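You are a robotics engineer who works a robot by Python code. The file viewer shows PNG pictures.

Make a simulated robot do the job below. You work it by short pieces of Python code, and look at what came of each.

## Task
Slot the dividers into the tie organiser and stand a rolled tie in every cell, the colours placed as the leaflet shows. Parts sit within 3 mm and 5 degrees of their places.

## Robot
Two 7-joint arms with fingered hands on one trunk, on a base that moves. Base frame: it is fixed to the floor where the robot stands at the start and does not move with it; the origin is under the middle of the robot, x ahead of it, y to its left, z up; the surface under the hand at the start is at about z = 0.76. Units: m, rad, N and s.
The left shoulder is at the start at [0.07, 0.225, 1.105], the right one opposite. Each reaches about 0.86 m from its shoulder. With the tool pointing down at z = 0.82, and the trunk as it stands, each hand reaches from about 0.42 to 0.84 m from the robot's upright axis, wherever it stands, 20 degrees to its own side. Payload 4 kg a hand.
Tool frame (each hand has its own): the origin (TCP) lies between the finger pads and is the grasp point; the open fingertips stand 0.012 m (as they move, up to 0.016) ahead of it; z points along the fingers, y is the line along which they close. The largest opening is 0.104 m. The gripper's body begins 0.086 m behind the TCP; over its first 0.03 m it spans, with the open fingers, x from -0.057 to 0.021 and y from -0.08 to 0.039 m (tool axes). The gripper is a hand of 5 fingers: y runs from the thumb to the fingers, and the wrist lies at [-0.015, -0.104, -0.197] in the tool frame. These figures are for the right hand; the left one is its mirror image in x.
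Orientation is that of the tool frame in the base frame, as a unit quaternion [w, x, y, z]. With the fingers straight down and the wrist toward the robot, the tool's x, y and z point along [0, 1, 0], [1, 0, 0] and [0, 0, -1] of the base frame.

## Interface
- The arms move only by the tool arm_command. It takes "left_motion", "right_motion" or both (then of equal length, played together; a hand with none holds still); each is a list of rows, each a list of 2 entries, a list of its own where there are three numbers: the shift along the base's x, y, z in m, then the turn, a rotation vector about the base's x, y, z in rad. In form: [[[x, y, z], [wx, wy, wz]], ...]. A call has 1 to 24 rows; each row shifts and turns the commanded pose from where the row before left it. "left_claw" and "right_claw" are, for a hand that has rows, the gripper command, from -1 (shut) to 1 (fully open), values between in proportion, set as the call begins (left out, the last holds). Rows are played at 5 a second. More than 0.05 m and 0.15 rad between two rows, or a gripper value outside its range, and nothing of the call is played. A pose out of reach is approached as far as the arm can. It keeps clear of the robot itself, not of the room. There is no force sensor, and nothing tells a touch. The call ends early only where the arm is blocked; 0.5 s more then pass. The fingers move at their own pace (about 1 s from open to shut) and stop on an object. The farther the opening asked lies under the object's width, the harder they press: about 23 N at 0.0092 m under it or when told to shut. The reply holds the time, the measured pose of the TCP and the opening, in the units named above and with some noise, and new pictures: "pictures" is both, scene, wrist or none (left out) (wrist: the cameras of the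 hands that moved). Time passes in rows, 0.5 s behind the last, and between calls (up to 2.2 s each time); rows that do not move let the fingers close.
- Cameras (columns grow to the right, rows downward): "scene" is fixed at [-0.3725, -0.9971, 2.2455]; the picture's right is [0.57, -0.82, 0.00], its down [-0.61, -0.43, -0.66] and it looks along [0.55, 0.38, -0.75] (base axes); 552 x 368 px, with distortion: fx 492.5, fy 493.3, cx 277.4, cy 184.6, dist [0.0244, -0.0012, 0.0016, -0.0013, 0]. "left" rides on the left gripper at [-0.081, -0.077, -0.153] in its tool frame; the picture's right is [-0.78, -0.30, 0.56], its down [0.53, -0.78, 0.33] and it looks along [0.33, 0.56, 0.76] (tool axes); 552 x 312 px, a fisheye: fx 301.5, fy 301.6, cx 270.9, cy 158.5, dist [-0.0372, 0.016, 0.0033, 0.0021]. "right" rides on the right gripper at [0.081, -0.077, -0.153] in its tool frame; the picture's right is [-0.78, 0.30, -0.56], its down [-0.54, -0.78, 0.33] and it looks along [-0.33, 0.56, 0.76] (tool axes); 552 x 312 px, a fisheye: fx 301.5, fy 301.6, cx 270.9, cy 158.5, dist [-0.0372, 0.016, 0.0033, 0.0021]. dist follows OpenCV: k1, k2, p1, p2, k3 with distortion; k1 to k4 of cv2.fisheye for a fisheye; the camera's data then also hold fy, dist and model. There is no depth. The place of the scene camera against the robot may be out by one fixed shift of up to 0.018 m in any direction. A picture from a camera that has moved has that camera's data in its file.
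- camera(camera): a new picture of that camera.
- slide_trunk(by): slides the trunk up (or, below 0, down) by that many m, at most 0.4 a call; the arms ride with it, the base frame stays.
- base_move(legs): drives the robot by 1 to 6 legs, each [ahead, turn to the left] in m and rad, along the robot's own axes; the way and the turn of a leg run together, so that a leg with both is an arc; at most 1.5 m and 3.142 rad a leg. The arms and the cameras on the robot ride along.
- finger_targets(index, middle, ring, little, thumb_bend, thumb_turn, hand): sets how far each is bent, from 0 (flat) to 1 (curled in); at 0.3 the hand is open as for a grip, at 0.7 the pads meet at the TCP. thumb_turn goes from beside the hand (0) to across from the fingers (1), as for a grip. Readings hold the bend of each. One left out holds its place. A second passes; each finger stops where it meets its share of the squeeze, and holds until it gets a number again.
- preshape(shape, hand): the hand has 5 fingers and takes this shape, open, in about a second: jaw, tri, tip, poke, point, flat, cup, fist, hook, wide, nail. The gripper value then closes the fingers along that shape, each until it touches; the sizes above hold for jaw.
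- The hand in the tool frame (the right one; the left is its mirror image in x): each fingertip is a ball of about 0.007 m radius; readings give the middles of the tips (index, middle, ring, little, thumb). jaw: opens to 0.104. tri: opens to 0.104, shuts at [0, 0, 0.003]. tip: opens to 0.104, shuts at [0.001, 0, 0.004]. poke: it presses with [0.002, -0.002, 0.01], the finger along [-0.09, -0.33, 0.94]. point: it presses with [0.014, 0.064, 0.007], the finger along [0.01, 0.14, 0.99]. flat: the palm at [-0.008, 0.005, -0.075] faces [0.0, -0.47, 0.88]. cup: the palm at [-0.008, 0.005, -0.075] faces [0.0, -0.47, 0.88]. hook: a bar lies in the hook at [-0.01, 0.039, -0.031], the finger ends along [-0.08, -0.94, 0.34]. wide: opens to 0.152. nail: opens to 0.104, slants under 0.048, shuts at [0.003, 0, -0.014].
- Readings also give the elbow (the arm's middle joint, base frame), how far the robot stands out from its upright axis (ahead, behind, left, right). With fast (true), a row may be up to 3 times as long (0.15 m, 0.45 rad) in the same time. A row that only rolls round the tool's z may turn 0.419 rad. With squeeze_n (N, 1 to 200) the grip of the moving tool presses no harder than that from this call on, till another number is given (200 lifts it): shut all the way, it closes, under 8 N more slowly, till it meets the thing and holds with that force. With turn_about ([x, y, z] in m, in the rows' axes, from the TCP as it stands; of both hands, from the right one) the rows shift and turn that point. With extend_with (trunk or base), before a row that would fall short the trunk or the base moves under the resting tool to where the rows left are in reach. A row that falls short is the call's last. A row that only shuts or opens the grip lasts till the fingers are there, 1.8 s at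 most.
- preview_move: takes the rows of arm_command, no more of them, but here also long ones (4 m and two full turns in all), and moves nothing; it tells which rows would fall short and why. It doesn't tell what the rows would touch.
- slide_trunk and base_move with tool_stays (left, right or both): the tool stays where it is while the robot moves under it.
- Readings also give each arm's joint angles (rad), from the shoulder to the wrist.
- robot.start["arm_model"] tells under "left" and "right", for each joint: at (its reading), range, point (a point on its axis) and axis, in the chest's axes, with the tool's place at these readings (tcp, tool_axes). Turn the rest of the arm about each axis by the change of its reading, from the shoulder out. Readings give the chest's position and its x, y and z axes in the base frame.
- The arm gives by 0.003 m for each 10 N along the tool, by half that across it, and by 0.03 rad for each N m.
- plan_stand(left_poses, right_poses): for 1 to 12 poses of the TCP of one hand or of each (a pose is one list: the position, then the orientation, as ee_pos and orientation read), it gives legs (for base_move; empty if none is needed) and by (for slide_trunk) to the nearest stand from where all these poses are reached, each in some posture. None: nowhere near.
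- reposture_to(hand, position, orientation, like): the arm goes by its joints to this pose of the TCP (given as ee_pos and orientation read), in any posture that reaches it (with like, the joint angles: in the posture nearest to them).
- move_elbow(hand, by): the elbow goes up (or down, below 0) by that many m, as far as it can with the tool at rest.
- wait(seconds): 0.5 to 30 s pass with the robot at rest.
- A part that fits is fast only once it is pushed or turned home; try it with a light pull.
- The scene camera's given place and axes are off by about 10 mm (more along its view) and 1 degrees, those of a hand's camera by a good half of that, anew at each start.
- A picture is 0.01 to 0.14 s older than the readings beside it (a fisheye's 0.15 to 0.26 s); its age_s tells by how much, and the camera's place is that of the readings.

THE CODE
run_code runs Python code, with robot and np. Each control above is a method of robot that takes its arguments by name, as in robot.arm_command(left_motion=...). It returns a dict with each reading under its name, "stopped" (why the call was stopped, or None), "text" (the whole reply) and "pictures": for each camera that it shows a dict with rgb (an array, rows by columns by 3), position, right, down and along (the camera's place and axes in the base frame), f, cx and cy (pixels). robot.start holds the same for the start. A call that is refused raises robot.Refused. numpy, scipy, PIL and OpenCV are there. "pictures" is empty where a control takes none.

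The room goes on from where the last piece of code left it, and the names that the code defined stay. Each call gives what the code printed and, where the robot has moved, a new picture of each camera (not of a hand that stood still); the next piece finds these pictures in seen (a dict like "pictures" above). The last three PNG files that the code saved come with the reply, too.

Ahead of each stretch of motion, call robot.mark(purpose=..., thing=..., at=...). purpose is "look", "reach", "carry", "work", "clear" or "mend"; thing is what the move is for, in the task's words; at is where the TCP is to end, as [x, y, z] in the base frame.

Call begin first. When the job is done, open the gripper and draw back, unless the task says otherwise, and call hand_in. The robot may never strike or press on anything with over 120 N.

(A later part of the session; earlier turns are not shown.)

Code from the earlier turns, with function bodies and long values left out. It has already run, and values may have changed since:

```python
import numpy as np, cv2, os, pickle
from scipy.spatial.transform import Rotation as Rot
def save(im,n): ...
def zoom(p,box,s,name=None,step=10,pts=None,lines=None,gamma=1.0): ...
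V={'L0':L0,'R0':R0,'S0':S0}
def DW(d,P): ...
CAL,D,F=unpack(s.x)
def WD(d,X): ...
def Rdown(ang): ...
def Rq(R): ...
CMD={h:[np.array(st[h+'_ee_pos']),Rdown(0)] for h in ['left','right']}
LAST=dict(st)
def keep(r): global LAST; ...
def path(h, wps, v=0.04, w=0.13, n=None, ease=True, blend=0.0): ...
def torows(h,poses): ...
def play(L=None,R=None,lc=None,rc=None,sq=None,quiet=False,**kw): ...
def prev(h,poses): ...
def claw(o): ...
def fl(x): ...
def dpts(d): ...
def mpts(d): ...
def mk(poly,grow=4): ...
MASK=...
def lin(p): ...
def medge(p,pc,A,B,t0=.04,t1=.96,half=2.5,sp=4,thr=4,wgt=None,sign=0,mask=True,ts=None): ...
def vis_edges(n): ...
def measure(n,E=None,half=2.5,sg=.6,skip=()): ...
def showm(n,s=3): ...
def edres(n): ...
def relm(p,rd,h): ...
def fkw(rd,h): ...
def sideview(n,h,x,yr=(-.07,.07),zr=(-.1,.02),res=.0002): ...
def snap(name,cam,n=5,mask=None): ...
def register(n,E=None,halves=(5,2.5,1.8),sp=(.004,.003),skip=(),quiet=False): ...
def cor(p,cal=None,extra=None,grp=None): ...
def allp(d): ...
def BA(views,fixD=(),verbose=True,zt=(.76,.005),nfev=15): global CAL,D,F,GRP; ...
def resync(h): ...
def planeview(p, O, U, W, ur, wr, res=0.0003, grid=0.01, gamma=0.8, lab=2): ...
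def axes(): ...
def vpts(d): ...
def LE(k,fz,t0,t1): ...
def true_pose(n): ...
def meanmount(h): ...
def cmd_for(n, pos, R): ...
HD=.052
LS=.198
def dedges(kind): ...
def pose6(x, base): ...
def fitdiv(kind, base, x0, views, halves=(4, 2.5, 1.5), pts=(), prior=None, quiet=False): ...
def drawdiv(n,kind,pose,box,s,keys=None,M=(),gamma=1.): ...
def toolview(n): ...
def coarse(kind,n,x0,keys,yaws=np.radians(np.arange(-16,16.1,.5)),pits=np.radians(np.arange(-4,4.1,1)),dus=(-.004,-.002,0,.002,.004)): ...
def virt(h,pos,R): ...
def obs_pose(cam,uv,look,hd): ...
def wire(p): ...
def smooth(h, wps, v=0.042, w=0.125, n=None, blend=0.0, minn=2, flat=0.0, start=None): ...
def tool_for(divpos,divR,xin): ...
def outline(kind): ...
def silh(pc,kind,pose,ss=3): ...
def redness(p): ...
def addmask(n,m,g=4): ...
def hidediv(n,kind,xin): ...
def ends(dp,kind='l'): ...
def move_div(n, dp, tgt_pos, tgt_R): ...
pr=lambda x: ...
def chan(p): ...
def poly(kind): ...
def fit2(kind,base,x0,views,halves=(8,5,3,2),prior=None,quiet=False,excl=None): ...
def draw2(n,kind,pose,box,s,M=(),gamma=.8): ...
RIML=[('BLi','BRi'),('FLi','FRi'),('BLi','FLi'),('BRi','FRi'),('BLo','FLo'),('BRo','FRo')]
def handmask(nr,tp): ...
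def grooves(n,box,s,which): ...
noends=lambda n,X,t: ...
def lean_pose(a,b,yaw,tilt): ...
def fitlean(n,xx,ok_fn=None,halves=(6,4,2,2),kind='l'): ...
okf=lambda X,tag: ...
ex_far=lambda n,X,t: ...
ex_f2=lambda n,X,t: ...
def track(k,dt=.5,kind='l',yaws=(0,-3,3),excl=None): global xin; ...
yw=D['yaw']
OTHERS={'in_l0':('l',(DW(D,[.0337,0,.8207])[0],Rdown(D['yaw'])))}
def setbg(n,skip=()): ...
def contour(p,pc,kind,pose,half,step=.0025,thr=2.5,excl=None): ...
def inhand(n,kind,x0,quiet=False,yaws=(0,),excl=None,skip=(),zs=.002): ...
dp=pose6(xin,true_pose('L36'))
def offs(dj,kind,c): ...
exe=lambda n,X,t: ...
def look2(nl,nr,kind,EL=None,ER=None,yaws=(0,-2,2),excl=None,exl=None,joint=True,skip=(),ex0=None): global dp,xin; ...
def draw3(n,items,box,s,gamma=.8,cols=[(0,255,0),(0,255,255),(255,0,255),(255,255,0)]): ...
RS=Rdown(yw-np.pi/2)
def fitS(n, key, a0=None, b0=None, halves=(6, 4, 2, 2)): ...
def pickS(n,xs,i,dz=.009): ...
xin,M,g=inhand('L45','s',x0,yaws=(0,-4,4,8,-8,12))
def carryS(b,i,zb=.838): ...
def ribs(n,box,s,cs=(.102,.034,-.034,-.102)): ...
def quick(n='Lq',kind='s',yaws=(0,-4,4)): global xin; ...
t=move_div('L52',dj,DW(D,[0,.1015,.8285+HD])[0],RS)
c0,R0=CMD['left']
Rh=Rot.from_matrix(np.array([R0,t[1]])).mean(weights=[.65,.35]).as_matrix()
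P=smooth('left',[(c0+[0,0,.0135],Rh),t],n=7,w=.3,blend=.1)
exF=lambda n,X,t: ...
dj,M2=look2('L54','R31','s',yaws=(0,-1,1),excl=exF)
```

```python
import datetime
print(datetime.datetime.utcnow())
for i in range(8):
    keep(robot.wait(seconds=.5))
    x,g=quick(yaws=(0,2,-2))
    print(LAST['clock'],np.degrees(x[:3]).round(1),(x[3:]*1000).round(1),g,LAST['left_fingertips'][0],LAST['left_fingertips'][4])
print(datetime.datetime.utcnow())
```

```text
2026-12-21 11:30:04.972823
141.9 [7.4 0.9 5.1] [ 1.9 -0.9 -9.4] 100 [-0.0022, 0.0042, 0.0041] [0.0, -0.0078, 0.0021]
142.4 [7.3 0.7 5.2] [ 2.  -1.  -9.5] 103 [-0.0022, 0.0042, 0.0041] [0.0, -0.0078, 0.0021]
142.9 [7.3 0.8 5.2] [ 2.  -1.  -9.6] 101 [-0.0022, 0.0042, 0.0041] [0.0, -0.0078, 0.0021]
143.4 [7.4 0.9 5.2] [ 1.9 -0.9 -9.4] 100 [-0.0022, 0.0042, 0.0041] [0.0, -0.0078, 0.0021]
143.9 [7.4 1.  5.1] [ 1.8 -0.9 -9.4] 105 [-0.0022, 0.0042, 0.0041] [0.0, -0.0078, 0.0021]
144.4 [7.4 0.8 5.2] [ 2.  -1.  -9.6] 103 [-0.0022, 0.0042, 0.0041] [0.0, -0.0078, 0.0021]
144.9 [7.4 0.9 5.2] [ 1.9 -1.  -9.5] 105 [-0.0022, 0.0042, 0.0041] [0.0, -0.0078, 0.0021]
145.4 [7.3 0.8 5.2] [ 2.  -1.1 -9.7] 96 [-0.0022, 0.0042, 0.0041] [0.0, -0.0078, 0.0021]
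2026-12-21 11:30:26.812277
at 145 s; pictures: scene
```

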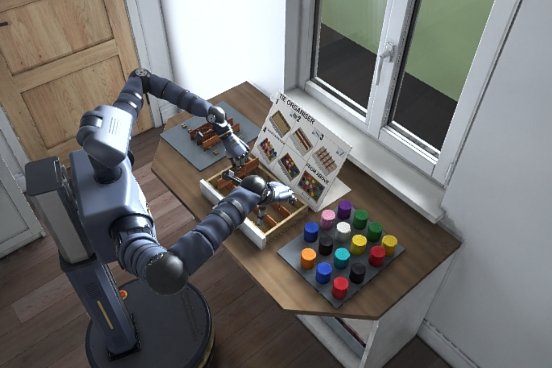

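```python
t=move_div('L54',dj,DW(D,[0,.1015,.8285+HD])[0],RS)
print(WD(D,[CMD['left'][0],t[0]]).round(4), np.degrees(Rot.from_matrix(t[1]@CMD['left'][1].T).as_rotvec()).round(2))
play(L=smooth('left',[t],n=4))
dj,M2=look2('L55','R32','s',yaws=(0,-1,1),excl=exF)
print(offs(dj,'s',.1015))
save(draw2('L55','s',dj,np.array([130,80,500,312]),3,M2),'a.png')
```

```text
[[-0.0009  0.1003  0.8729]
 [-0.0014  0.0996  0.8726]] [0.19 1.76 2.56]
left D [-0.001   0.0987  0.8719] err mm [ 0.2 -1.  -0.7] rot mrad [-0.  0. -4.] open 0.0001 q [ 1.75  1.09 -1.95  1.94  1.98 -0.61 -0.53] stopped None t 146.4
fit deg [7.31 0.79 5.35] mm [ 2.  -1.1 -9.9] sd [0.19 0.29 0.12 0.22 0.26 0.52] good 95
   L55t [('F', 4, -0.09), ('N', 17, -0.0), ('bot', 30, -0.01), ('bot*', 17, 0.08), ('slot-32', 5, 1.27), ('slot-37', 6, 0.88), ('top', 23, 0.0), ('top*', 3, -0.0)]
L55 ex [-5.4 -3.  -6.7 -3.6  2.6 -3.1] sd [1.7 2.3 1.3 0.2 0.2 0.4]
L55 [('BLi-BRi', 9, -0.54), ('FLi-FRi', 20, 0.09), ('BRi-FRi', 30, -0.29), ('BLo-FLo', 12, 0.02), ('BRo-FRo', 32, 0.15)]
left only: bottom N,F [[-101.9, 102.2, 827.7], [96.1, 99.5, 826.4]] top [[-101.6, 103.3, 879.7], [96.4, 100.6, 878.4]]
fit deg [ 0.1   0.58 -0.15] mm [-0.1 -0.3 -0.9] sd [0.12 0.16 0.09 0.11 0.14 0.2 ] good 128
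   L55 [('N', 18, -0.21), ('bot', 36, 0.08), ('bot*', 11, 0.06), ('slot-37', 1, 1.43), ('top', 18, 0.04), ('top*', 4, 0.2)]
   R32 [('F', 4, -0.58), ('N', 12, 1.54), ('bot', 36, 0.61), ('bot*', 13, 0.86), ('top', 18, 0.33), ('top*', 6, 0.23)]
both: bottom N,F [[-101.5, 102.4, 827.6], [96.5, 100.2, 828.3]] top [[-101.6, 103.4, 879.6], [96.3, 101.2, 880.3]]
(array([ 0.0009, -0.0013]), np.float64(-0.0024771089883801126), array([0.8276, 0.8283]))
at 146 s; pictures: scene, a.png
```

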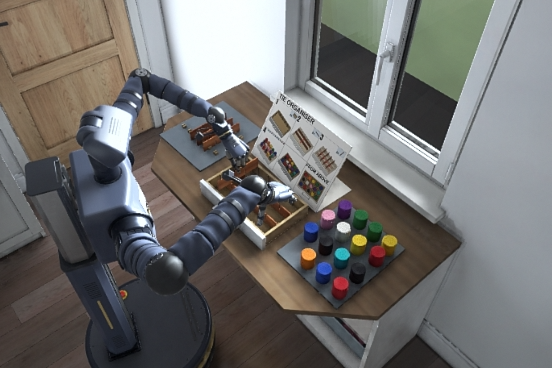

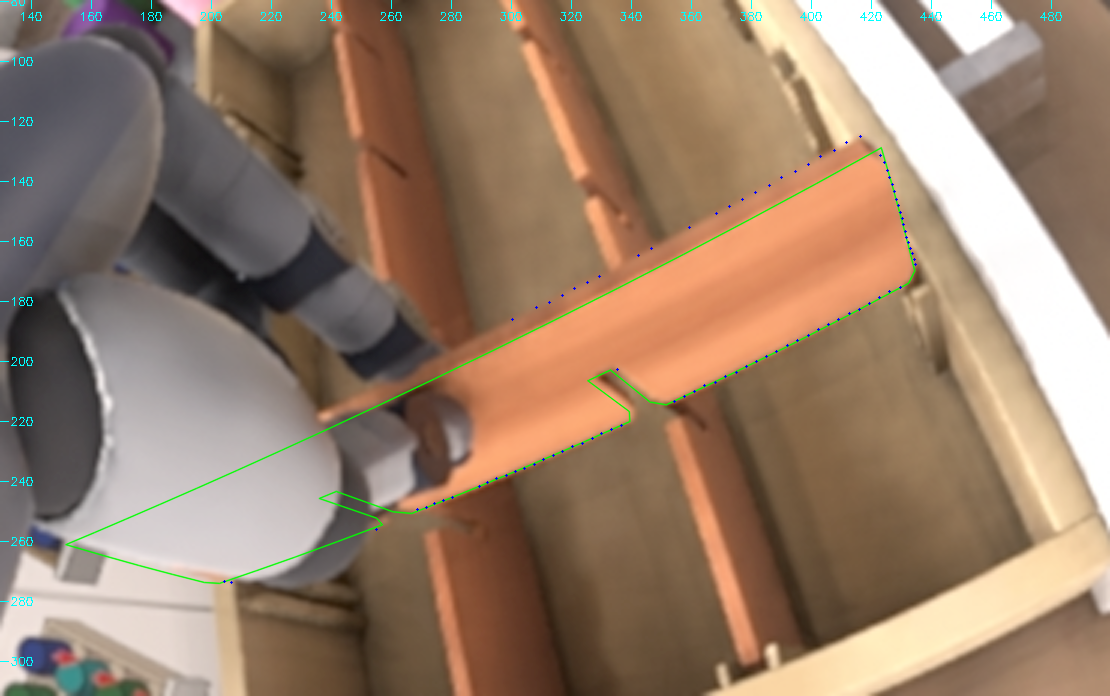

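```python
def solve2(nl,nr,kind,ex0,halves=(2.5,1.8),excl=exF,EL=None,ER=None,quiet=False):
    global dp
    V[nl]['ex']=np.array(ex0,float)
    register(nl,E=EL or RIML,sp=(.003,.002),halves=halves,quiet=quiet)
    tp=true_pose(nl);dp=pose6(xin,tp);setbg(nl);setbg(nr)
    print('left only:',end=' ');ends(dp,kind)
    xx,M2,g=fit2(kind,dp,np.zeros(6),[nl,nr],halves=(3,2),excl=excl,quiet=quiet);dj=pose6(xx,dp);print('both:',end=' ');ends(dj,kind);return dj,M2
dj,M2=solve2('L55','R32','s',V['L54']['ex'])
print(offs(dj,'s',.1015))
save(grooves('L55',np.array([300,20,552,312]),4,[('F',.1015),('F',.034)]),'a.png')
```

```text
L55 ex [  6.   -8.6 -10.1  -0.7   1.3   0.5] sd [2.1 2.3 1.9 0.3 0.2 0.6]
L55 [('BLi-BRi', 10, -0.52), ('FLi-FRi', 14, 0.43), ('BRi-FRi', 33, -0.11), ('BLo-FLo', 14, -0.04), ('BRo-FRo', 32, 0.32)]
left only: bottom N,F [[-98.7, 102.4, 831.0], [99.3, 99.0, 830.3]] top [[-98.5, 102.9, 883.0], [99.5, 99.5, 882.3]]
fit deg [ 0.43  0.44 -0.21] mm [-0.4  0.7  0.8] sd [0.12 0.15 0.09 0.1  0.13 0.19] good 171
   L55 [('N', 17, 0.07), ('bot', 32, 0.05), ('bot*', 16, 0.12), ('slot-37', 5, 0.27), ('top', 23, 0.08), ('top*', 3, 0.09)]
   R32 [('F', 3, 0.68), ('N', 17, -0.03), ('bot', 35, 0.43), ('bot*', 11, 0.55), ('top', 16, 0.24), ('top*', 6, 0.21)]
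both: bottom N,F [[-98.7, 101.8, 829.5], [99.3, 99.1, 830.2]] top [[-98.9, 101.9, 881.5], [99.1, 99.2, 882.2]]
(array([ 0.0003, -0.0024]), np.float64(0.0003047005588399654), array([0.8295, 0.8302]))
at 146 s; pictures: a.png
```

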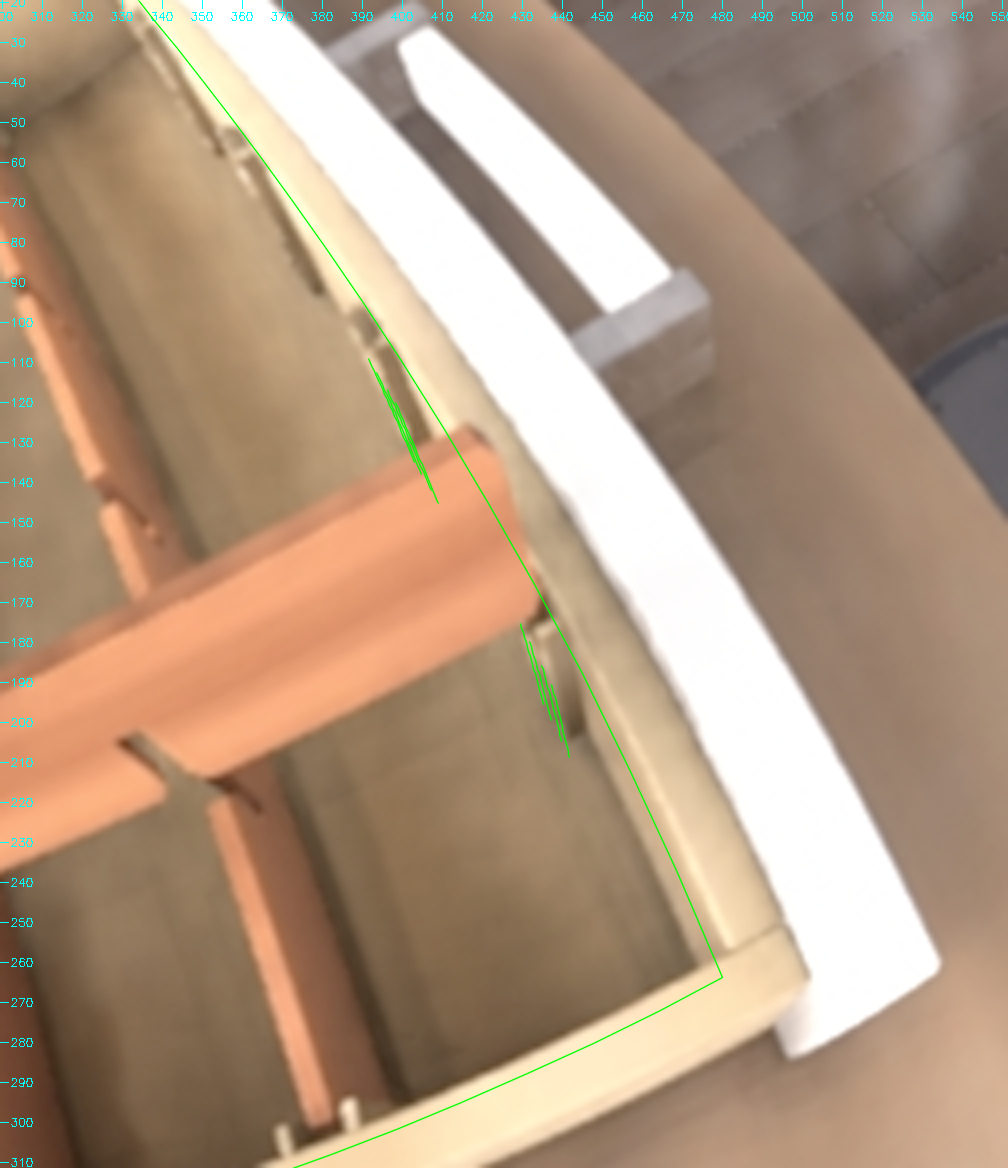

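```python
keep(robot.wait(seconds=.5))
snap('L56','left',n=6,mask='Lg');snap('R33','right',n=6,mask='Ro')
P_=allp(D)
def rimlines(): 
    P=allp(D);return [(P[a],P[b]) for a,b in RIML+[('PLf','PRf'),('PLb','PRb')]]
V['L56']['ex']=np.zeros(6)
save(zoom(cor(V['L56']),np.array([180,0,552,312]),3,lines=rimlines(),gamma=1.2),'a.png')
V['L56']['ex']=V['L54']['ex'].copy()
save(zoom(cor(V['L56']),np.array([180,0,552,312]),3,lines=rimlines(),gamma=1.2),'b.png')
print(np.abs(V['L56']['rgb'].astype(float)-V['L55']['rgb']).mean(),WD(D,[V['L56']['position'],V['L55']['position'],V['L54']['position']]))
```

```text
8.478688607085346 [[-0.0868  0.1875  1.015 ]
 [-0.0868  0.1877  1.015 ]
 [-0.0867  0.1928  1.0137]]
at 147 s; pictures: scene, a.png, b.png
```

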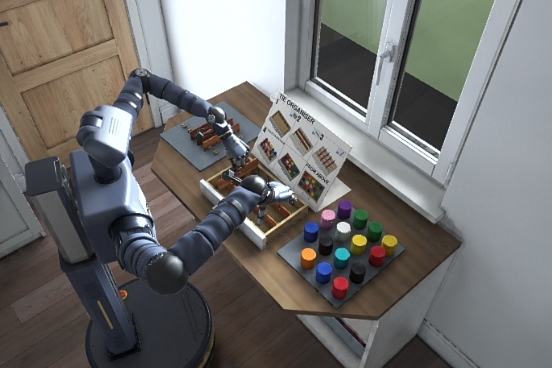

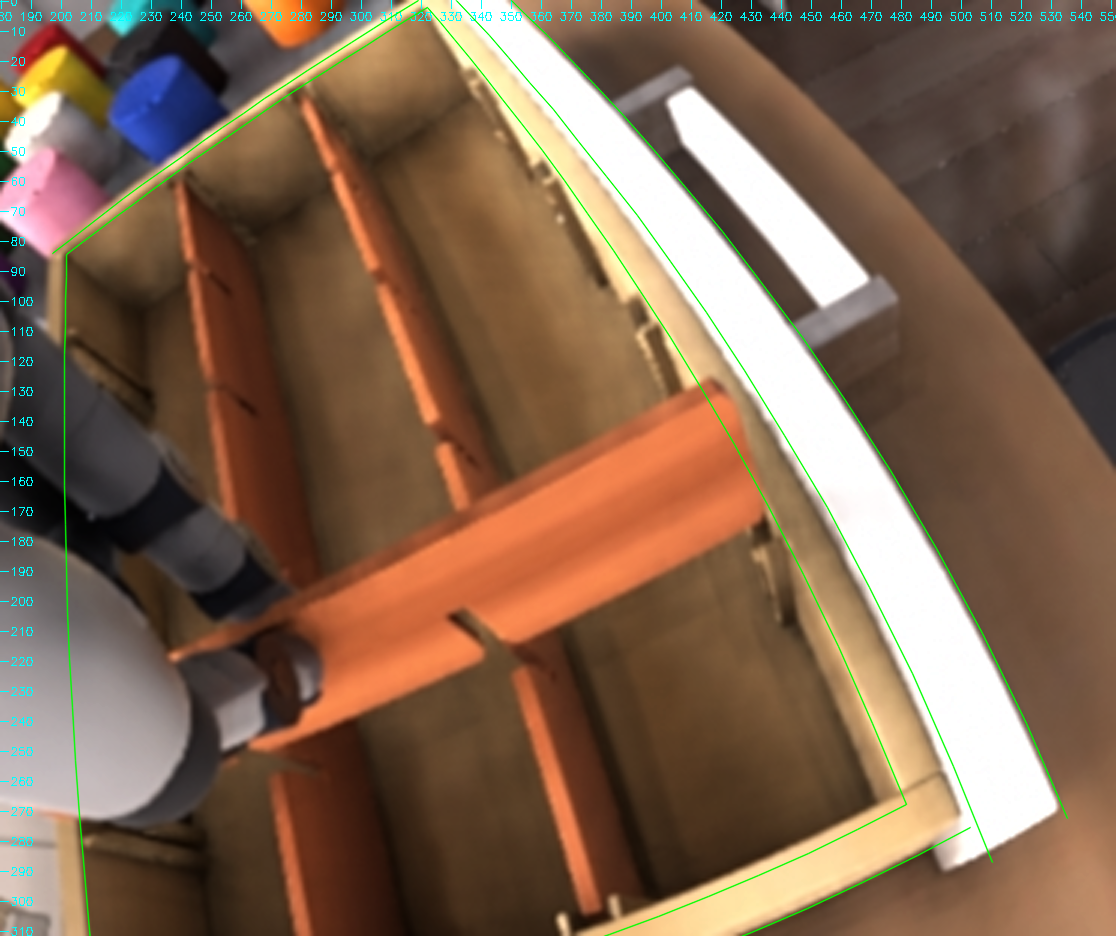

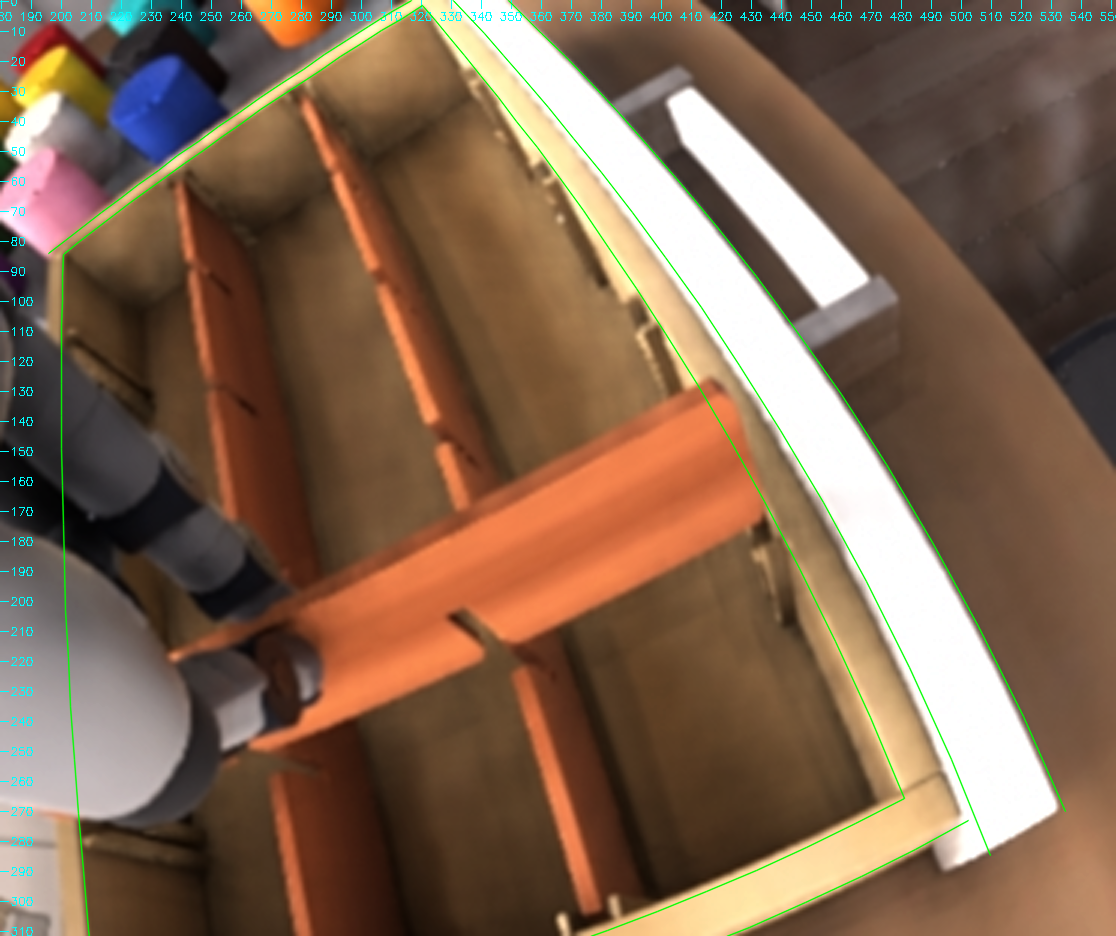

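```python
EL2=RIML+[('PLf','PRf')]
EXL=V['L54']['ex'].copy()
def look3(nl,nr,kind='s',c=None,yaws=(0,-1.5,1.5),rest=.5,skip=(),quiet=True,halves=(4,2.5,1.8)):
    global xin,dp,EXL
    if rest: keep(robot.wait(seconds=rest))
    snap(nl,'left',n=5,mask='Lg');snap(nr,'right',n=5,mask='Ro')
    V[nl]['hmask']=MASK['Lg'];V[nl]['ex']=EXL.copy()
    xin,M,g=inhand(nl,kind,xin,yaws=yaws,skip=skip,quiet=True);hidediv(nl,kind,xin)
    print('in hand',np.degrees(xin[:3]).round(1),(xin[3:]*1000).round(1),'good',g)
    register(nl,E=EL2,sp=(.003,.002),halves=halves,quiet=False);EXL=V[nl]['ex'].copy()
    tp=true_pose(nl);dp=pose6(xin,tp)
    addmask(nr,handmask(nr,tp),2);V[nr]['hmask']=V[nr]['mask'].copy();addmask(nr,silh(cor(V[nr]),kind,dp),5)
    V[nr]['ex']=V['R5']['ex'].copy();register(nr,E=RIML+[('PLf','PRf'),('PLb','PRb')],sp=(.003,.002),halves=(2.5,1.8),quiet=True);setbg(nr,skip);setbg(nl,skip)
    print('left only:',end=' ');ends(dp,kind)
    xx,M2,g=fit2(kind,dp,np.zeros(6),[nl,nr],halves=(3,2),excl=exF,quiet=quiet);dj=pose6(xx,dp);print('both (good %d):'%g,end=' ');ends(dj,kind)
    if c is not None:
        o=offs(dj,kind,c);print('OFF b',(o[0]*1000).round(1),'a',round(o[1]*1000,1),'z',(o[2]*1000).round(1))
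    return dj,M2
dj,M2=look3('L56','R33',c=.1015,rest=0,quiet=False)
```

```text
in hand [7.4 1.1 5.3] [ 1.8 -1.  -9.7] good 96
L56 ex [ 1.9 -0.8 -2.3 -0.4  2.5 -0.4] sd [1.3 2.1 1.  0.2 0.1 0.3]
L56 [('BLi-BRi', 11, -0.06), ('FLi-FRi', 27, 0.07), ('BLi-FLi', 19, -0.0), ('BRi-FRi', 33, -0.2), ('BRo-FRo', 33, 0.29), ('PLf-PRf', 65, 0.02)]
left only: bottom N,F [[-99.0, 102.4, 830.1], [99.0, 100.9, 829.1]] top [[-98.7, 103.0, 882.1], [99.3, 101.5, 881.1]]
fit deg [ 0.62  0.27 -0.06] mm [-0.3  1.2  1.6] sd [0.12 0.14 0.09 0.09 0.13 0.17] good 178
   L56 [('N', 16, -0.03), ('bot', 34, 0.1), ('bot*', 15, 0.1), ('slot-37', 4, -0.25), ('top', 22, 0.07), ('top*', 2, 0.02)]
   R33 [('F', 3, 0.01), ('N', 18, -0.03), ('bot', 38, 0.22), ('bot*', 17, 0.5), ('top', 15, 0.16), ('top*', 8, 0.24)]
both (good 178): bottom N,F [[-99.0, 101.6, 828.1], [99.0, 100.3, 828.0]] top [[-99.0, 101.7, 880.1], [99.0, 100.4, 880.0]]
OFF b [ 0.1 -1.2] a -0.0 z [828.1 828. ]
at 147 s; pictures: none, as the robot has not moved
```

```python
robot.mark(purpose='work',thing='short divider 1, into its grooves',at=(CMD['left'][0]-[0,0,.06]).tolist())
t=move_div('L56',dj,DW(D,[0,.1015,.810+HD])[0],RS)
play(L=smooth('left',[t],n=4))
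dj,M2=look3('L57','R34',c=.1015)
save(draw2('L57','s',dj,np.array([130,80,500,312]),3,M2),'a.png')
save(zoom(V['R34'],np.array([0,0,160,100]),7,gamma=.8),'c.png')
```

```text
left D [0.0003 0.0998 0.854 ] err mm [ 1.6 -0.6 -0.5] rot mrad [-1. -0. -1.] open 0.0001 q [ 1.71  1.08 -1.96  1.93  1.96 -0.58 -0.54] stopped None t 148.0
in hand [ 7.  -0.4  5.5] [  2.4  -1.8 -11.1] good 87
L57 ex [ 2.  -0.6 -2.  -0.5  1.6 -0.2] sd [1.2 2.2 1.  0.2 0.1 0.3]
L57 [('BLi-BRi', 12, -0.09), ('FLi-FRi', 22, -0.11), ('BLi-FLi', 20, 0.03), ('BRi-FRi', 28, -0.16), ('BLo-FLo', 9, -0.07), ('BRo-FRo', 27, 0.29), ('PLf-PRf', 58, 0.13)]
left only: bottom N,F [[-99.0, 103.1, 816.0], [98.9, 101.8, 809.9]] top [[-97.3, 104.2, 868.0], [100.6, 102.9, 861.8]]
both (good 167): bottom N,F [[-98.9, 100.7, 811.0], [99.1, 101.9, 809.4]] top [[-98.5, 100.9, 863.0], [99.5, 102.1, 861.4]]
OFF b [-0.8  0.4] a 0.1 z [811.  809.4]
at 149 s; pictures: scene, left, a.png, c.png
```

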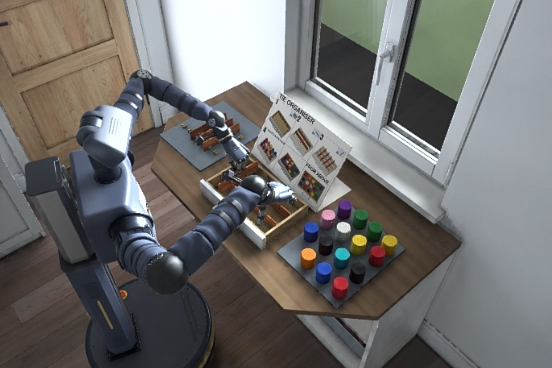

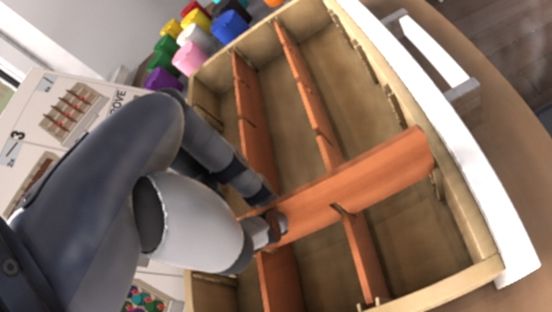

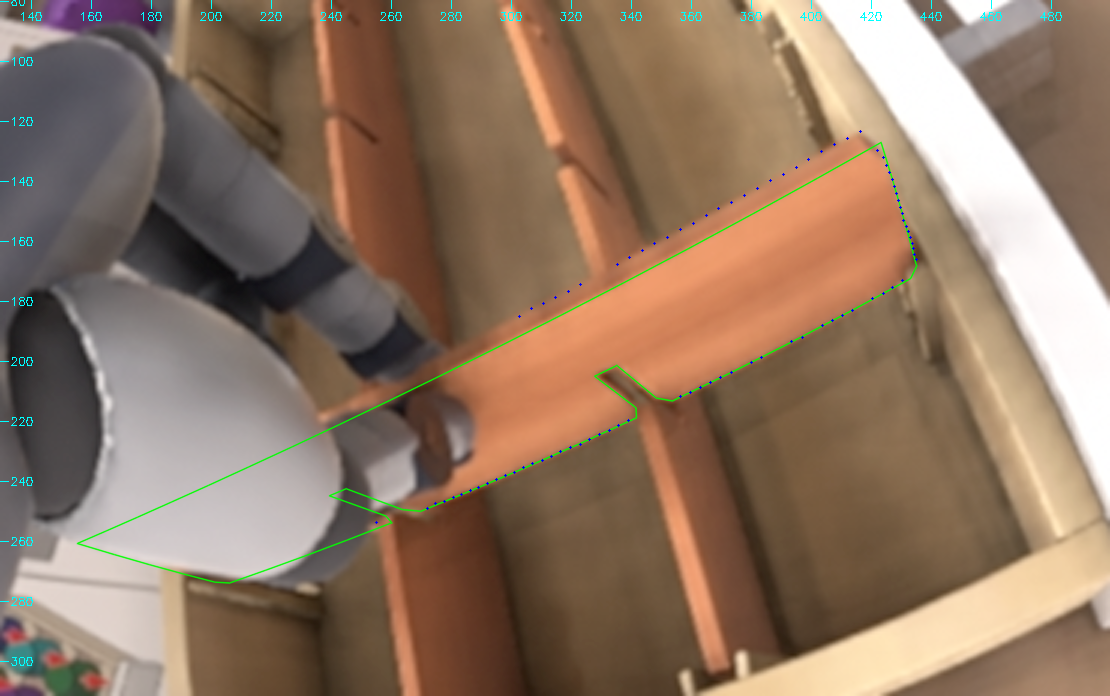

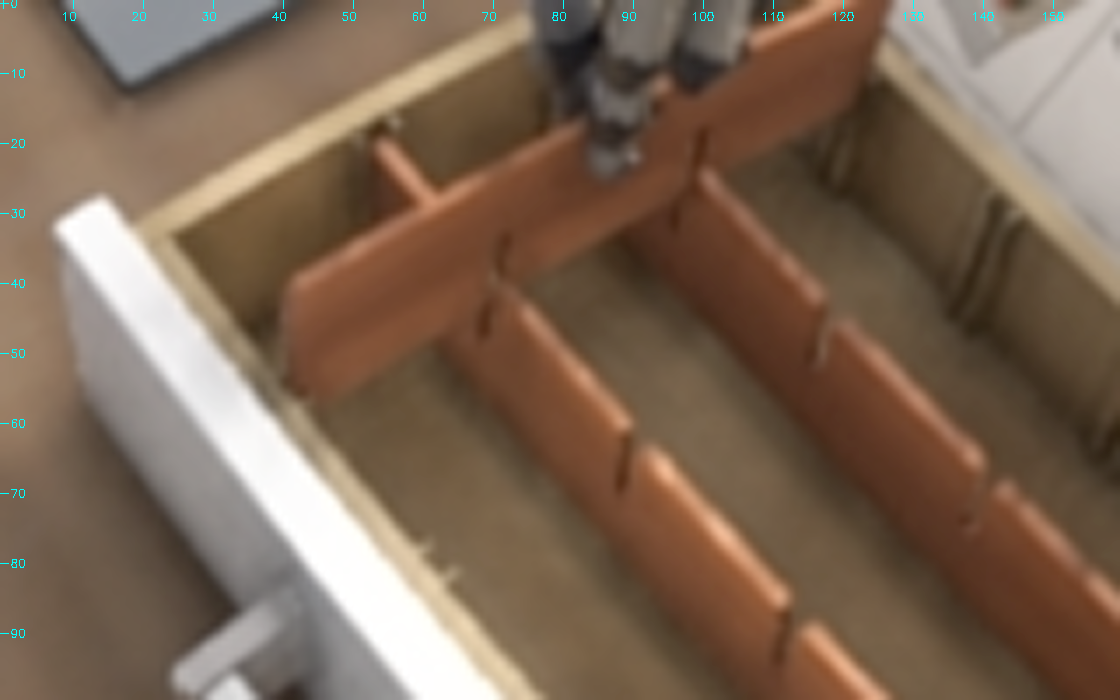

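```python
t=move_div('L57',dj,DW(D,[0,.1015,.8200])[0],RS)
print(WD(D,[CMD['left'][0],t[0]]).round(4), np.degrees(Rot.from_matrix(t[1]@CMD['left'][1].T).as_rotvec()).round(2))
play(L=smooth('left',[t],n=9))
dj,M2=look3('L58','R35',c=.1015)
ids=lambda b:(DW(D,[0,b,.821])[0],RS)
save(draw3('L58',[('s',ids(.1015))],np.array([180,60,520,312]),3),'a.png')
save(zoom(V['L58'],np.array([180,60,520,312]),3,gamma=.8),'b.png')
save(draw3('R35',[('s',ids(.1015))],np.array([0,0,160,100]),7),'c.png')
```

```text
[[-0.0014  0.1     0.8545]
 [-0.0018  0.1001  0.8123]] [ 0.03 -0.48 -0.35]
left D [-0.0005  0.0996  0.8124] err mm [ 1.2 -0.7  0.1] rot mrad [ 2.  1. -4.] open 0.0001 q [ 1.66  1.05 -2.01  1.9   1.95 -0.49 -0.6 ] stopped None t 150.5
in hand [6.6 1.4 4.7] [  5.5  -1.1 -10.4] good 66
L58 ex [ 3.3  2.5 -3.7  0.3  0.6 -0. ] sd [1.1 2.3 1.2 0.1 0.1 0.2]
L58 [('BLi-BRi', 17, -0.04), ('FLi-FRi', 28, -0.09), ('BLi-FLi', 26, -0.38), ('BLo-FLo', 12, 0.83), ('BRo-FRo', 21, 0.19), ('PLf-PRf', 40, 0.13)]
left only: bottom N,F [[-94.9, 102.5, 771.8], [103.1, 102.7, 771.5]] top [[-94.9, 103.5, 823.8], [103.1, 103.6, 823.4]]
both (good 113): bottom N,F [[-95.1, 101.2, 768.8], [102.9, 102.2, 769.6]] top [[-95.3, 101.4, 820.8], [102.7, 102.5, 821.6]]
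OFF b [-0.3  0.7] a 3.9 z [768.8 769.6]
at 151 s; pictures: scene, left, a.png, b.png, c.png
```

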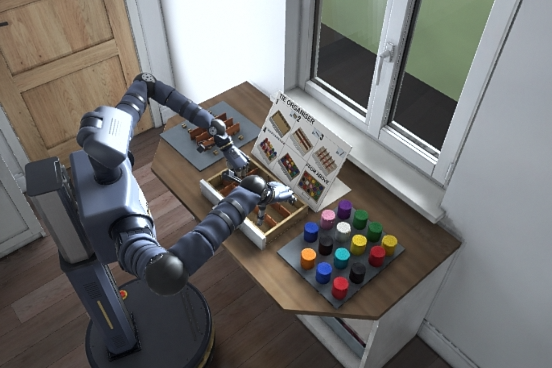

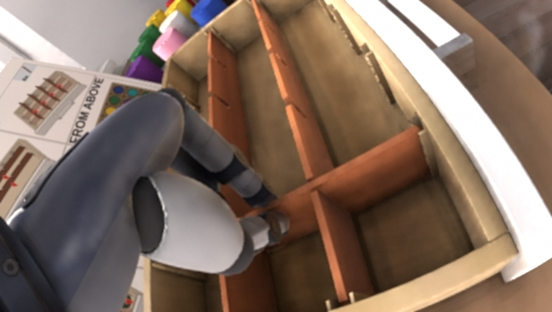

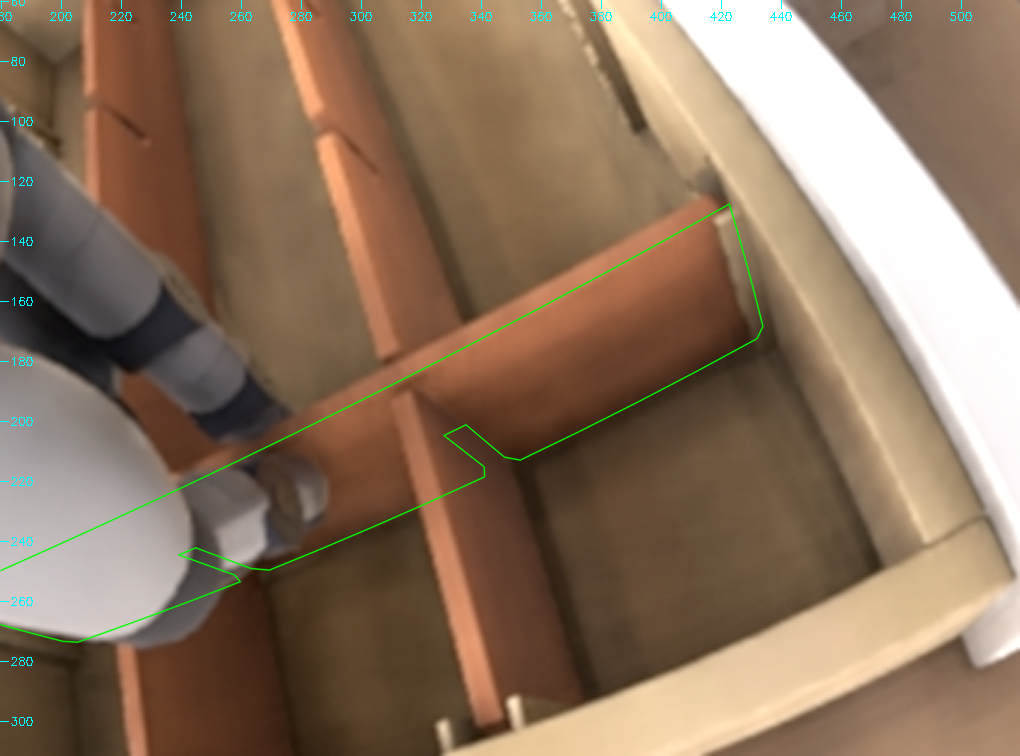

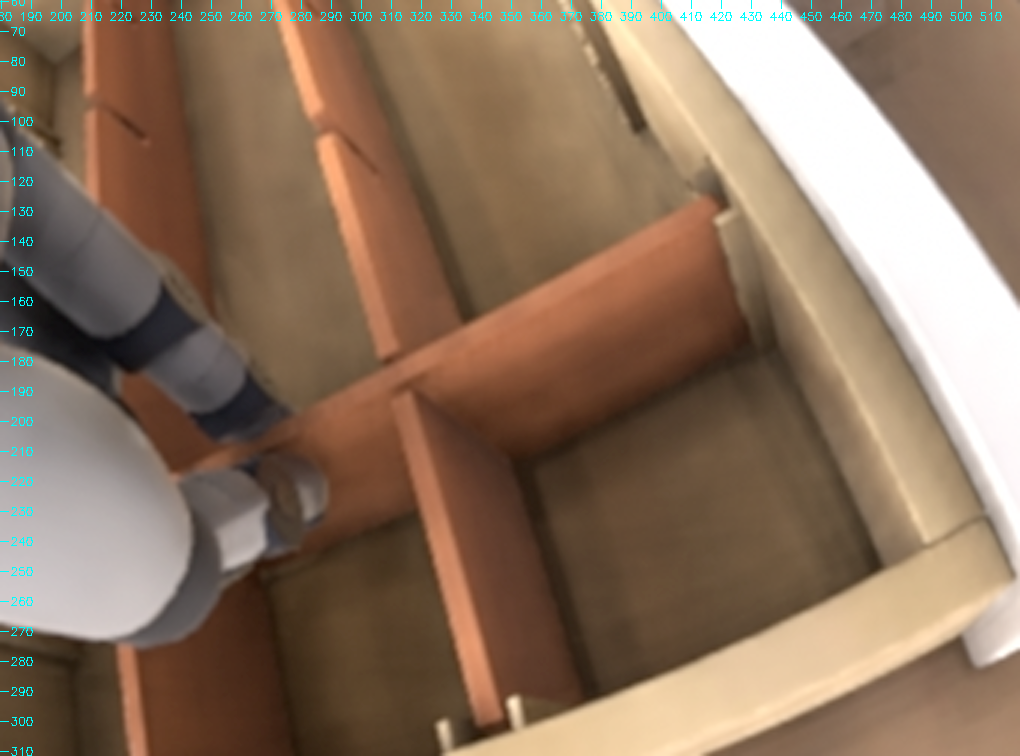

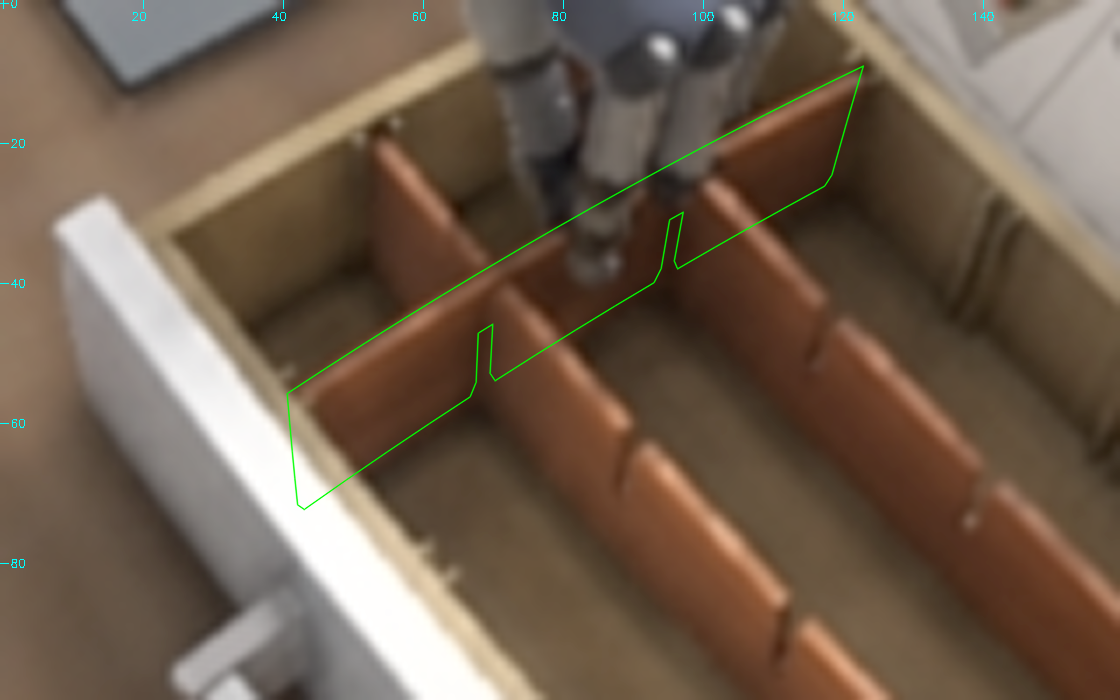

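```python
OTHERS['in_s1']=('s',ids(.1015))
RG=Rdown(yw-np.pi/2+np.radians(5))
def release_and_hover(i,thing):
    robot.mark(purpose='clear',thing=thing,at=CMD['left'][0].tolist())
    play(L=[tuple(CMD['left'])]*2,lc=claw(.019))
    f=LAST['left_fingertips'];print(f[0],f[4]);assert f[0][1]>.012 and f[4][1]<-.013
    o=WD(D,[OTHERS['s%d'%i][1][0]])[0];hov=DW(D,[o[0]+.001,o[1]-.001,.862])[0]
    c0,R0=CMD['left'];cb=WD(D,[c0])[0]
    w=[(c0+[0,0,.055],R0),(DW(D,[.05,max(.22,(cb[1]+o[1])/2),.895])[0],RG),(hov+[0,0,.02],RG),(hov,RG)]
    P=smooth('left',w,blend=1.0,flat=.3);txt=prev('left',P).split('\n')[0];print(len(P),txt);assert 'every row' in txt
    robot.mark(purpose='reach',thing='short divider %d'%i,at=hov.tolist())
    play(L=P);keep(robot.wait(seconds=.5))
release_and_hover(2,'short divider 1')
snap('L59','left',n=5,mask='Lo')
xs,Ms=fitS('L59','s2')
save(draw2('L59','s',lean_pose(*xs),np.array([200,100,520,312]),4,Ms),'a.png')
```

```text
left D [-0.0015  0.0995  0.8124] err mm [ 0.2 -0.6  0.1] rot mrad [ 2.  1. -4.] open 0.0229 q [ 1.65  1.05 -2.01  1.9   1.95 -0.49 -0.6 ] stopped None t 152.6
[-0.0001, 0.0166, 0.0034] [-0.0006, -0.0163, 0.0031]
12 every row is in reach
left D [0.1175 0.363  0.8616] err mm [-1.1 -0.6 -0.4] rot mrad [0. 2. 1.] open 0.0229 q [ 1.73  1.3  -1.93  1.31  2.31 -1.17 -1.33] stopped None t 155.4
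s2 [118.8 363.2] [ 0.58 -0.42] [('N', 18, 0.01), ('bot', 35, 0.01), ('slot+32', 2, 0.45), ('slot-37', 8, -0.1), ('top', 42, -0.0)]
bottom N,F [[19.8, 362.2, 768.8], [217.8, 364.2, 768.8]] top [[19.8, 362.6, 820.8], [217.8, 364.6, 820.8]]
at 156 s; pictures: scene, left, a.png
```

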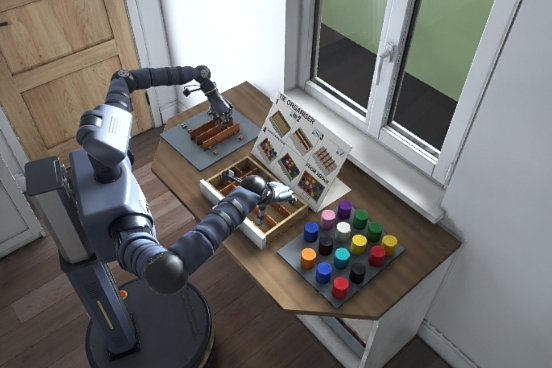

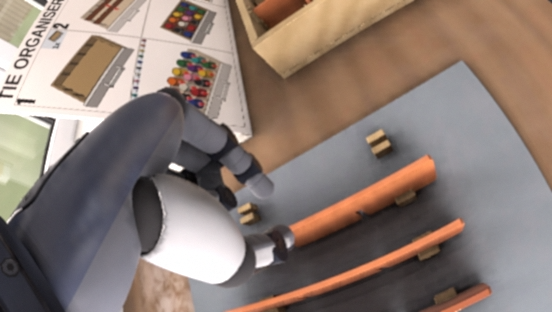

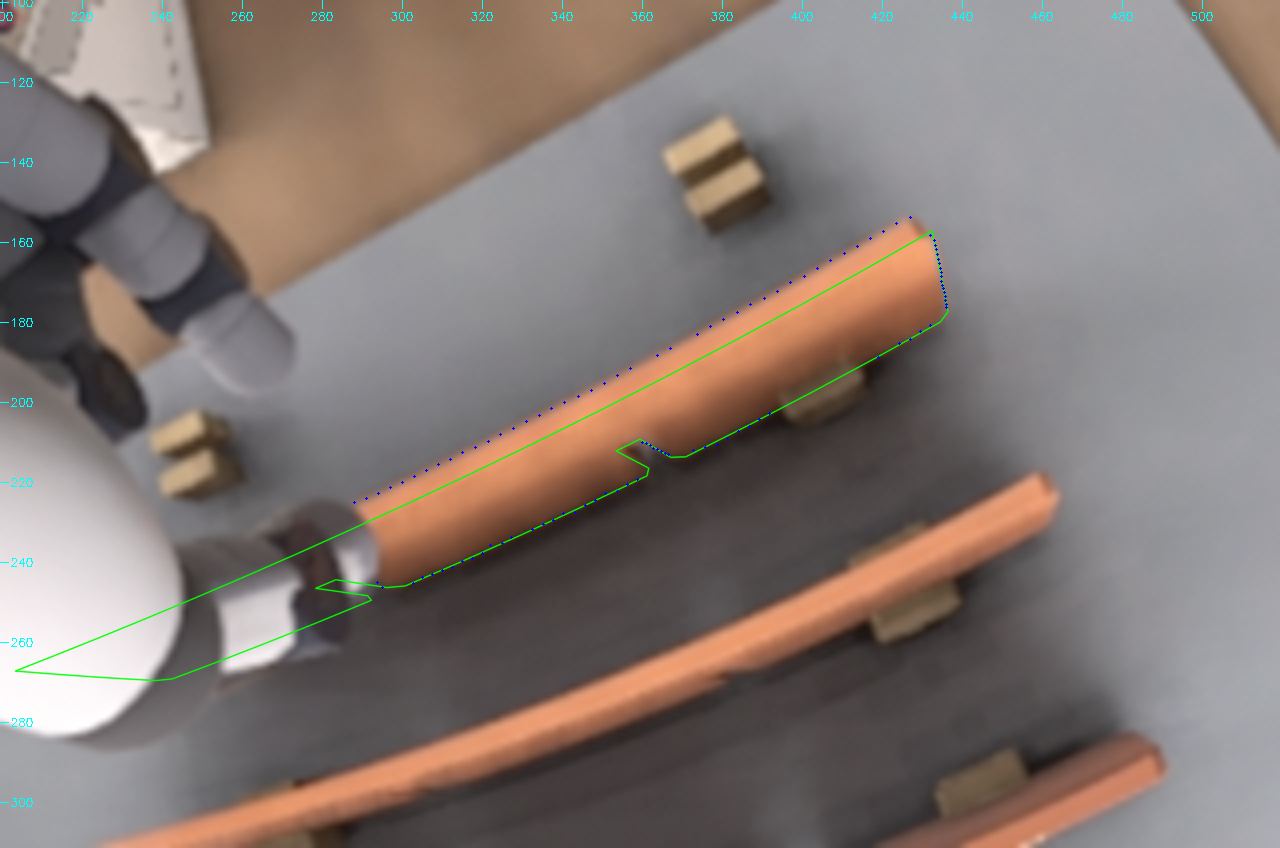

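```python
XN=np.array([np.radians(7.3),np.radians(.8),np.radians(5),.002,-.0008,-.0095])
def pickS(n,xs,i,dz=.009,op=.002):
    o,R=lean_pose(*xs);g=o+R@[-.0015,0,dz];Rg=Rdown(yw-np.pi/2+xs[2]+np.radians(5))
    p,Rc=cmd_for(n,g,Rg)
    robot.mark(purpose='reach',thing='short divider %d'%i,at=p.tolist())
    play(L=smooth('left',[(p,Rc)],n=6))
    play(L=[(p,Rc)]*2,lc=claw(op),sq=200)
    f=LAST['left_fingertips'];print(f[0],f[4]);assert f[0][1]-f[4][1]<.019
    del OTHERS['s%d'%i]
    return p,Rc
def carry2(b,i,zb=.838):
    global xin
    xin=XN.copy();c0,R0=CMD['left'];cb=WD(D,[c0])[0]
    t1=tool_for(DW(D,[.03,.25,.914])[0],RS,xin);t2=tool_for(DW(D,[0,b+.015,.908])[0],RS,xin);t3=tool_for(DW(D,[0,b,zb+HD])[0],RS,xin)
    P=smooth('left',[(c0+[0,0,.085],R0),t1,t2,t3],v=.036,blend=.9,flat=.35)
    txt=prev('left',P).split('\n')[0];print(len(P),txt);assert 'every row' in txt
    robot.mark(purpose='carry',thing='short divider %d'%i,at=t3[0].tolist())
    return P
p,Rc=pickS('L59',xs,2)
P=carry2(.034,2)
for p_,R_ in P:
    d=pose6(xin,(p_,R_));print((WD(D,[d[0]+d[1]@[u,0,HD] for u in (-LS/2,LS/2)])*1000).round(0).tolist())
```

```text
left D [0.1155 0.3648 0.8122] err mm [-1.3  0.6 -0.7] rot mrad [0. 4. 1.] open 0.0229 q [ 1.61  1.28 -1.93  1.28  2.35 -1.07 -1.41] stopped None t 157.4
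left D [0.1155 0.3649 0.8125] err mm [-1.3  0.7 -0.4] rot mrad [0. 2. 1.] open 0.0029 q [ 1.61  1.28 -1.93  1.28  2.35 -1.07 -1.41] stopped None t 159.7
[-0.0013, 0.0079, 0.0027] [0.0005, -0.0054, 0.0023]
17 every row is in reach
[[20.0, 371.0, 775.0], [218.0, 373.0, 777.0]]
[[20.0, 371.0, 789.0], [218.0, 373.0, 791.0]]
[[20.0, 371.0, 813.0], [218.0, 373.0, 815.0]]
[[17.0, 367.0, 840.0], [215.0, 369.0, 842.0]]
[[5.0, 351.0, 855.0], [203.0, 352.0, 857.0]]
[[-15.0, 323.0, 858.0], [183.0, 324.0, 859.0]]
[[-36.0, 295.0, 859.0], [162.0, 295.0, 860.0]]
[[-56.0, 266.0, 861.0], [142.0, 266.0, 861.0]]
[[-70.0, 235.0, 861.0], [128.0, 235.0, 861.0]]
[[-76.0, 202.0, 861.0], [122.0, 202.0, 861.0]]
[[-81.0, 168.0, 860.0], [117.0, 168.0, 860.0]]
[[-86.0, 134.0, 859.0], [112.0, 134.0, 859.0]]
[[-91.0, 100.0, 858.0], [107.0, 100.0, 858.0]]
[[-96.0, 69.0, 855.0], [102.0, 69.0, 855.0]]
[[-98.0, 48.0, 850.0], [100.0, 48.0, 850.0]]
[[-99.0, 37.0, 842.0], [99.0, 37.0, 842.0]]
[[-99.0, 34.0, 838.0], [99.0, 34.0, 838.0]]
at 160 s; pictures: scene, left
```

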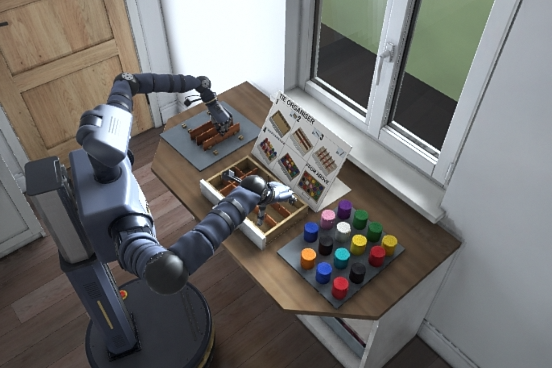

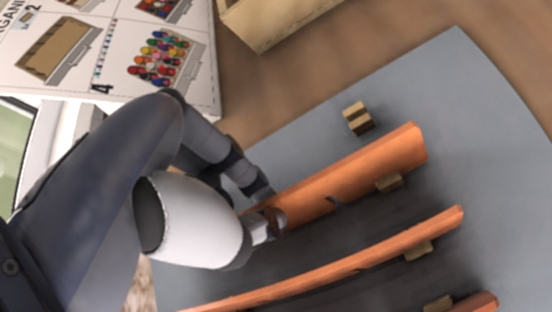

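```python
def settle(maxt=14,need=4):
    H=[]
    for i in range(int(maxt/.5)):
        keep(robot.wait(seconds=.5))
        x,g=quick(yaws=(0,-4,4,8,-8,12,-14) if i==0 else (0,-3,3))
        H.append(np.degrees(x[2]));print(LAST['clock'],np.degrees(x[:3]).round(1),(x[3:]*1000).round(1),g,LAST['left_opening'],LAST['left_fingertips'][0],LAST['left_fingertips'][4])
        if len(H)>=need and np.ptp(H[-need:])<.35 and 0<H[-1]<9: break
play(L=P)
settle()
dj,M2=look3('L60','R36',c=.034,rest=0)
save(draw2('L60','s',dj,np.array([130,80,500,312]),3,M2),'a.png')
save(draw2('R36','s',dj,np.array([0,0,200,130]),6,M2),'c.png')
```

```text
left D [-0.0039  0.0293  0.8796] err mm [-2.4 -2.  -1.1] rot mrad [ 3. -0. -4.] open 0.0029 q [ 1.81  0.87 -2.01  1.89  1.89 -0.53 -0.31] stopped None t 163.5
164.0 [0.9 0.1 5.7] [  3.6  -0.7 -14.1] 76 0.0029 [-0.0013, 0.0079, 0.0027] [0.0005, -0.0054, 0.0023]
164.5 [1.7 0.1 4.9] [ 2.7  1.4 -9.6] 80 0.0029 [-0.0013, 0.0079, 0.0027] [0.0005, -0.0054, 0.0023]
165.0 [ 1.8 -0.1  5. ] [ 2.8  1.5 -9.4] 83 0.0029 [-0.0013, 0.0079, 0.0027] [0.0005, -0.0054, 0.0023]
165.6 [ 1.8 -0.1  5. ] [ 2.9  1.5 -9.2] 81 0.0029 [-0.0013, 0.0079, 0.0027] [0.0005, -0.0054, 0.0023]
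166.1 [ 1.7 -0.2  5. ] [ 2.9  1.4 -9.4] 85 0.0029 [-0.0013, 0.0079, 0.0027] [0.0005, -0.0054, 0.0023]
in hand [ 1.8 -0.   4.9] [ 2.8  1.6 -9.2] good 81
L60 ex [ 2.4 -1.1 -3.6 -0.1  2.3  0. ] sd [2.6 2.2 1.1 0.3 1.  0.3]
L60 [('BLi-BRi', 8, -0.09), ('FLi-FRi', 28, 0.13), ('BRi-FRi', 32, -0.2), ('BRo-FRo', 37, 0.25), ('PLf-PRf', 92, -0.04)]
left only: bottom N,F [[-100.2, 26.9, 838.9], [97.8, 25.7, 837.1]] top [[-99.7, 31.7, 890.7], [98.3, 30.5, 888.9]]
both (good 165): bottom N,F [[-100.1, 26.4, 837.8], [97.9, 26.1, 837.9]] top [[-100.1, 30.9, 889.6], [97.9, 30.7, 889.7]]
OFF b [-7.6 -7.9] a -1.1 z [837.8 837.9]
at 166 s; pictures: scene, left, a.png, c.png
```

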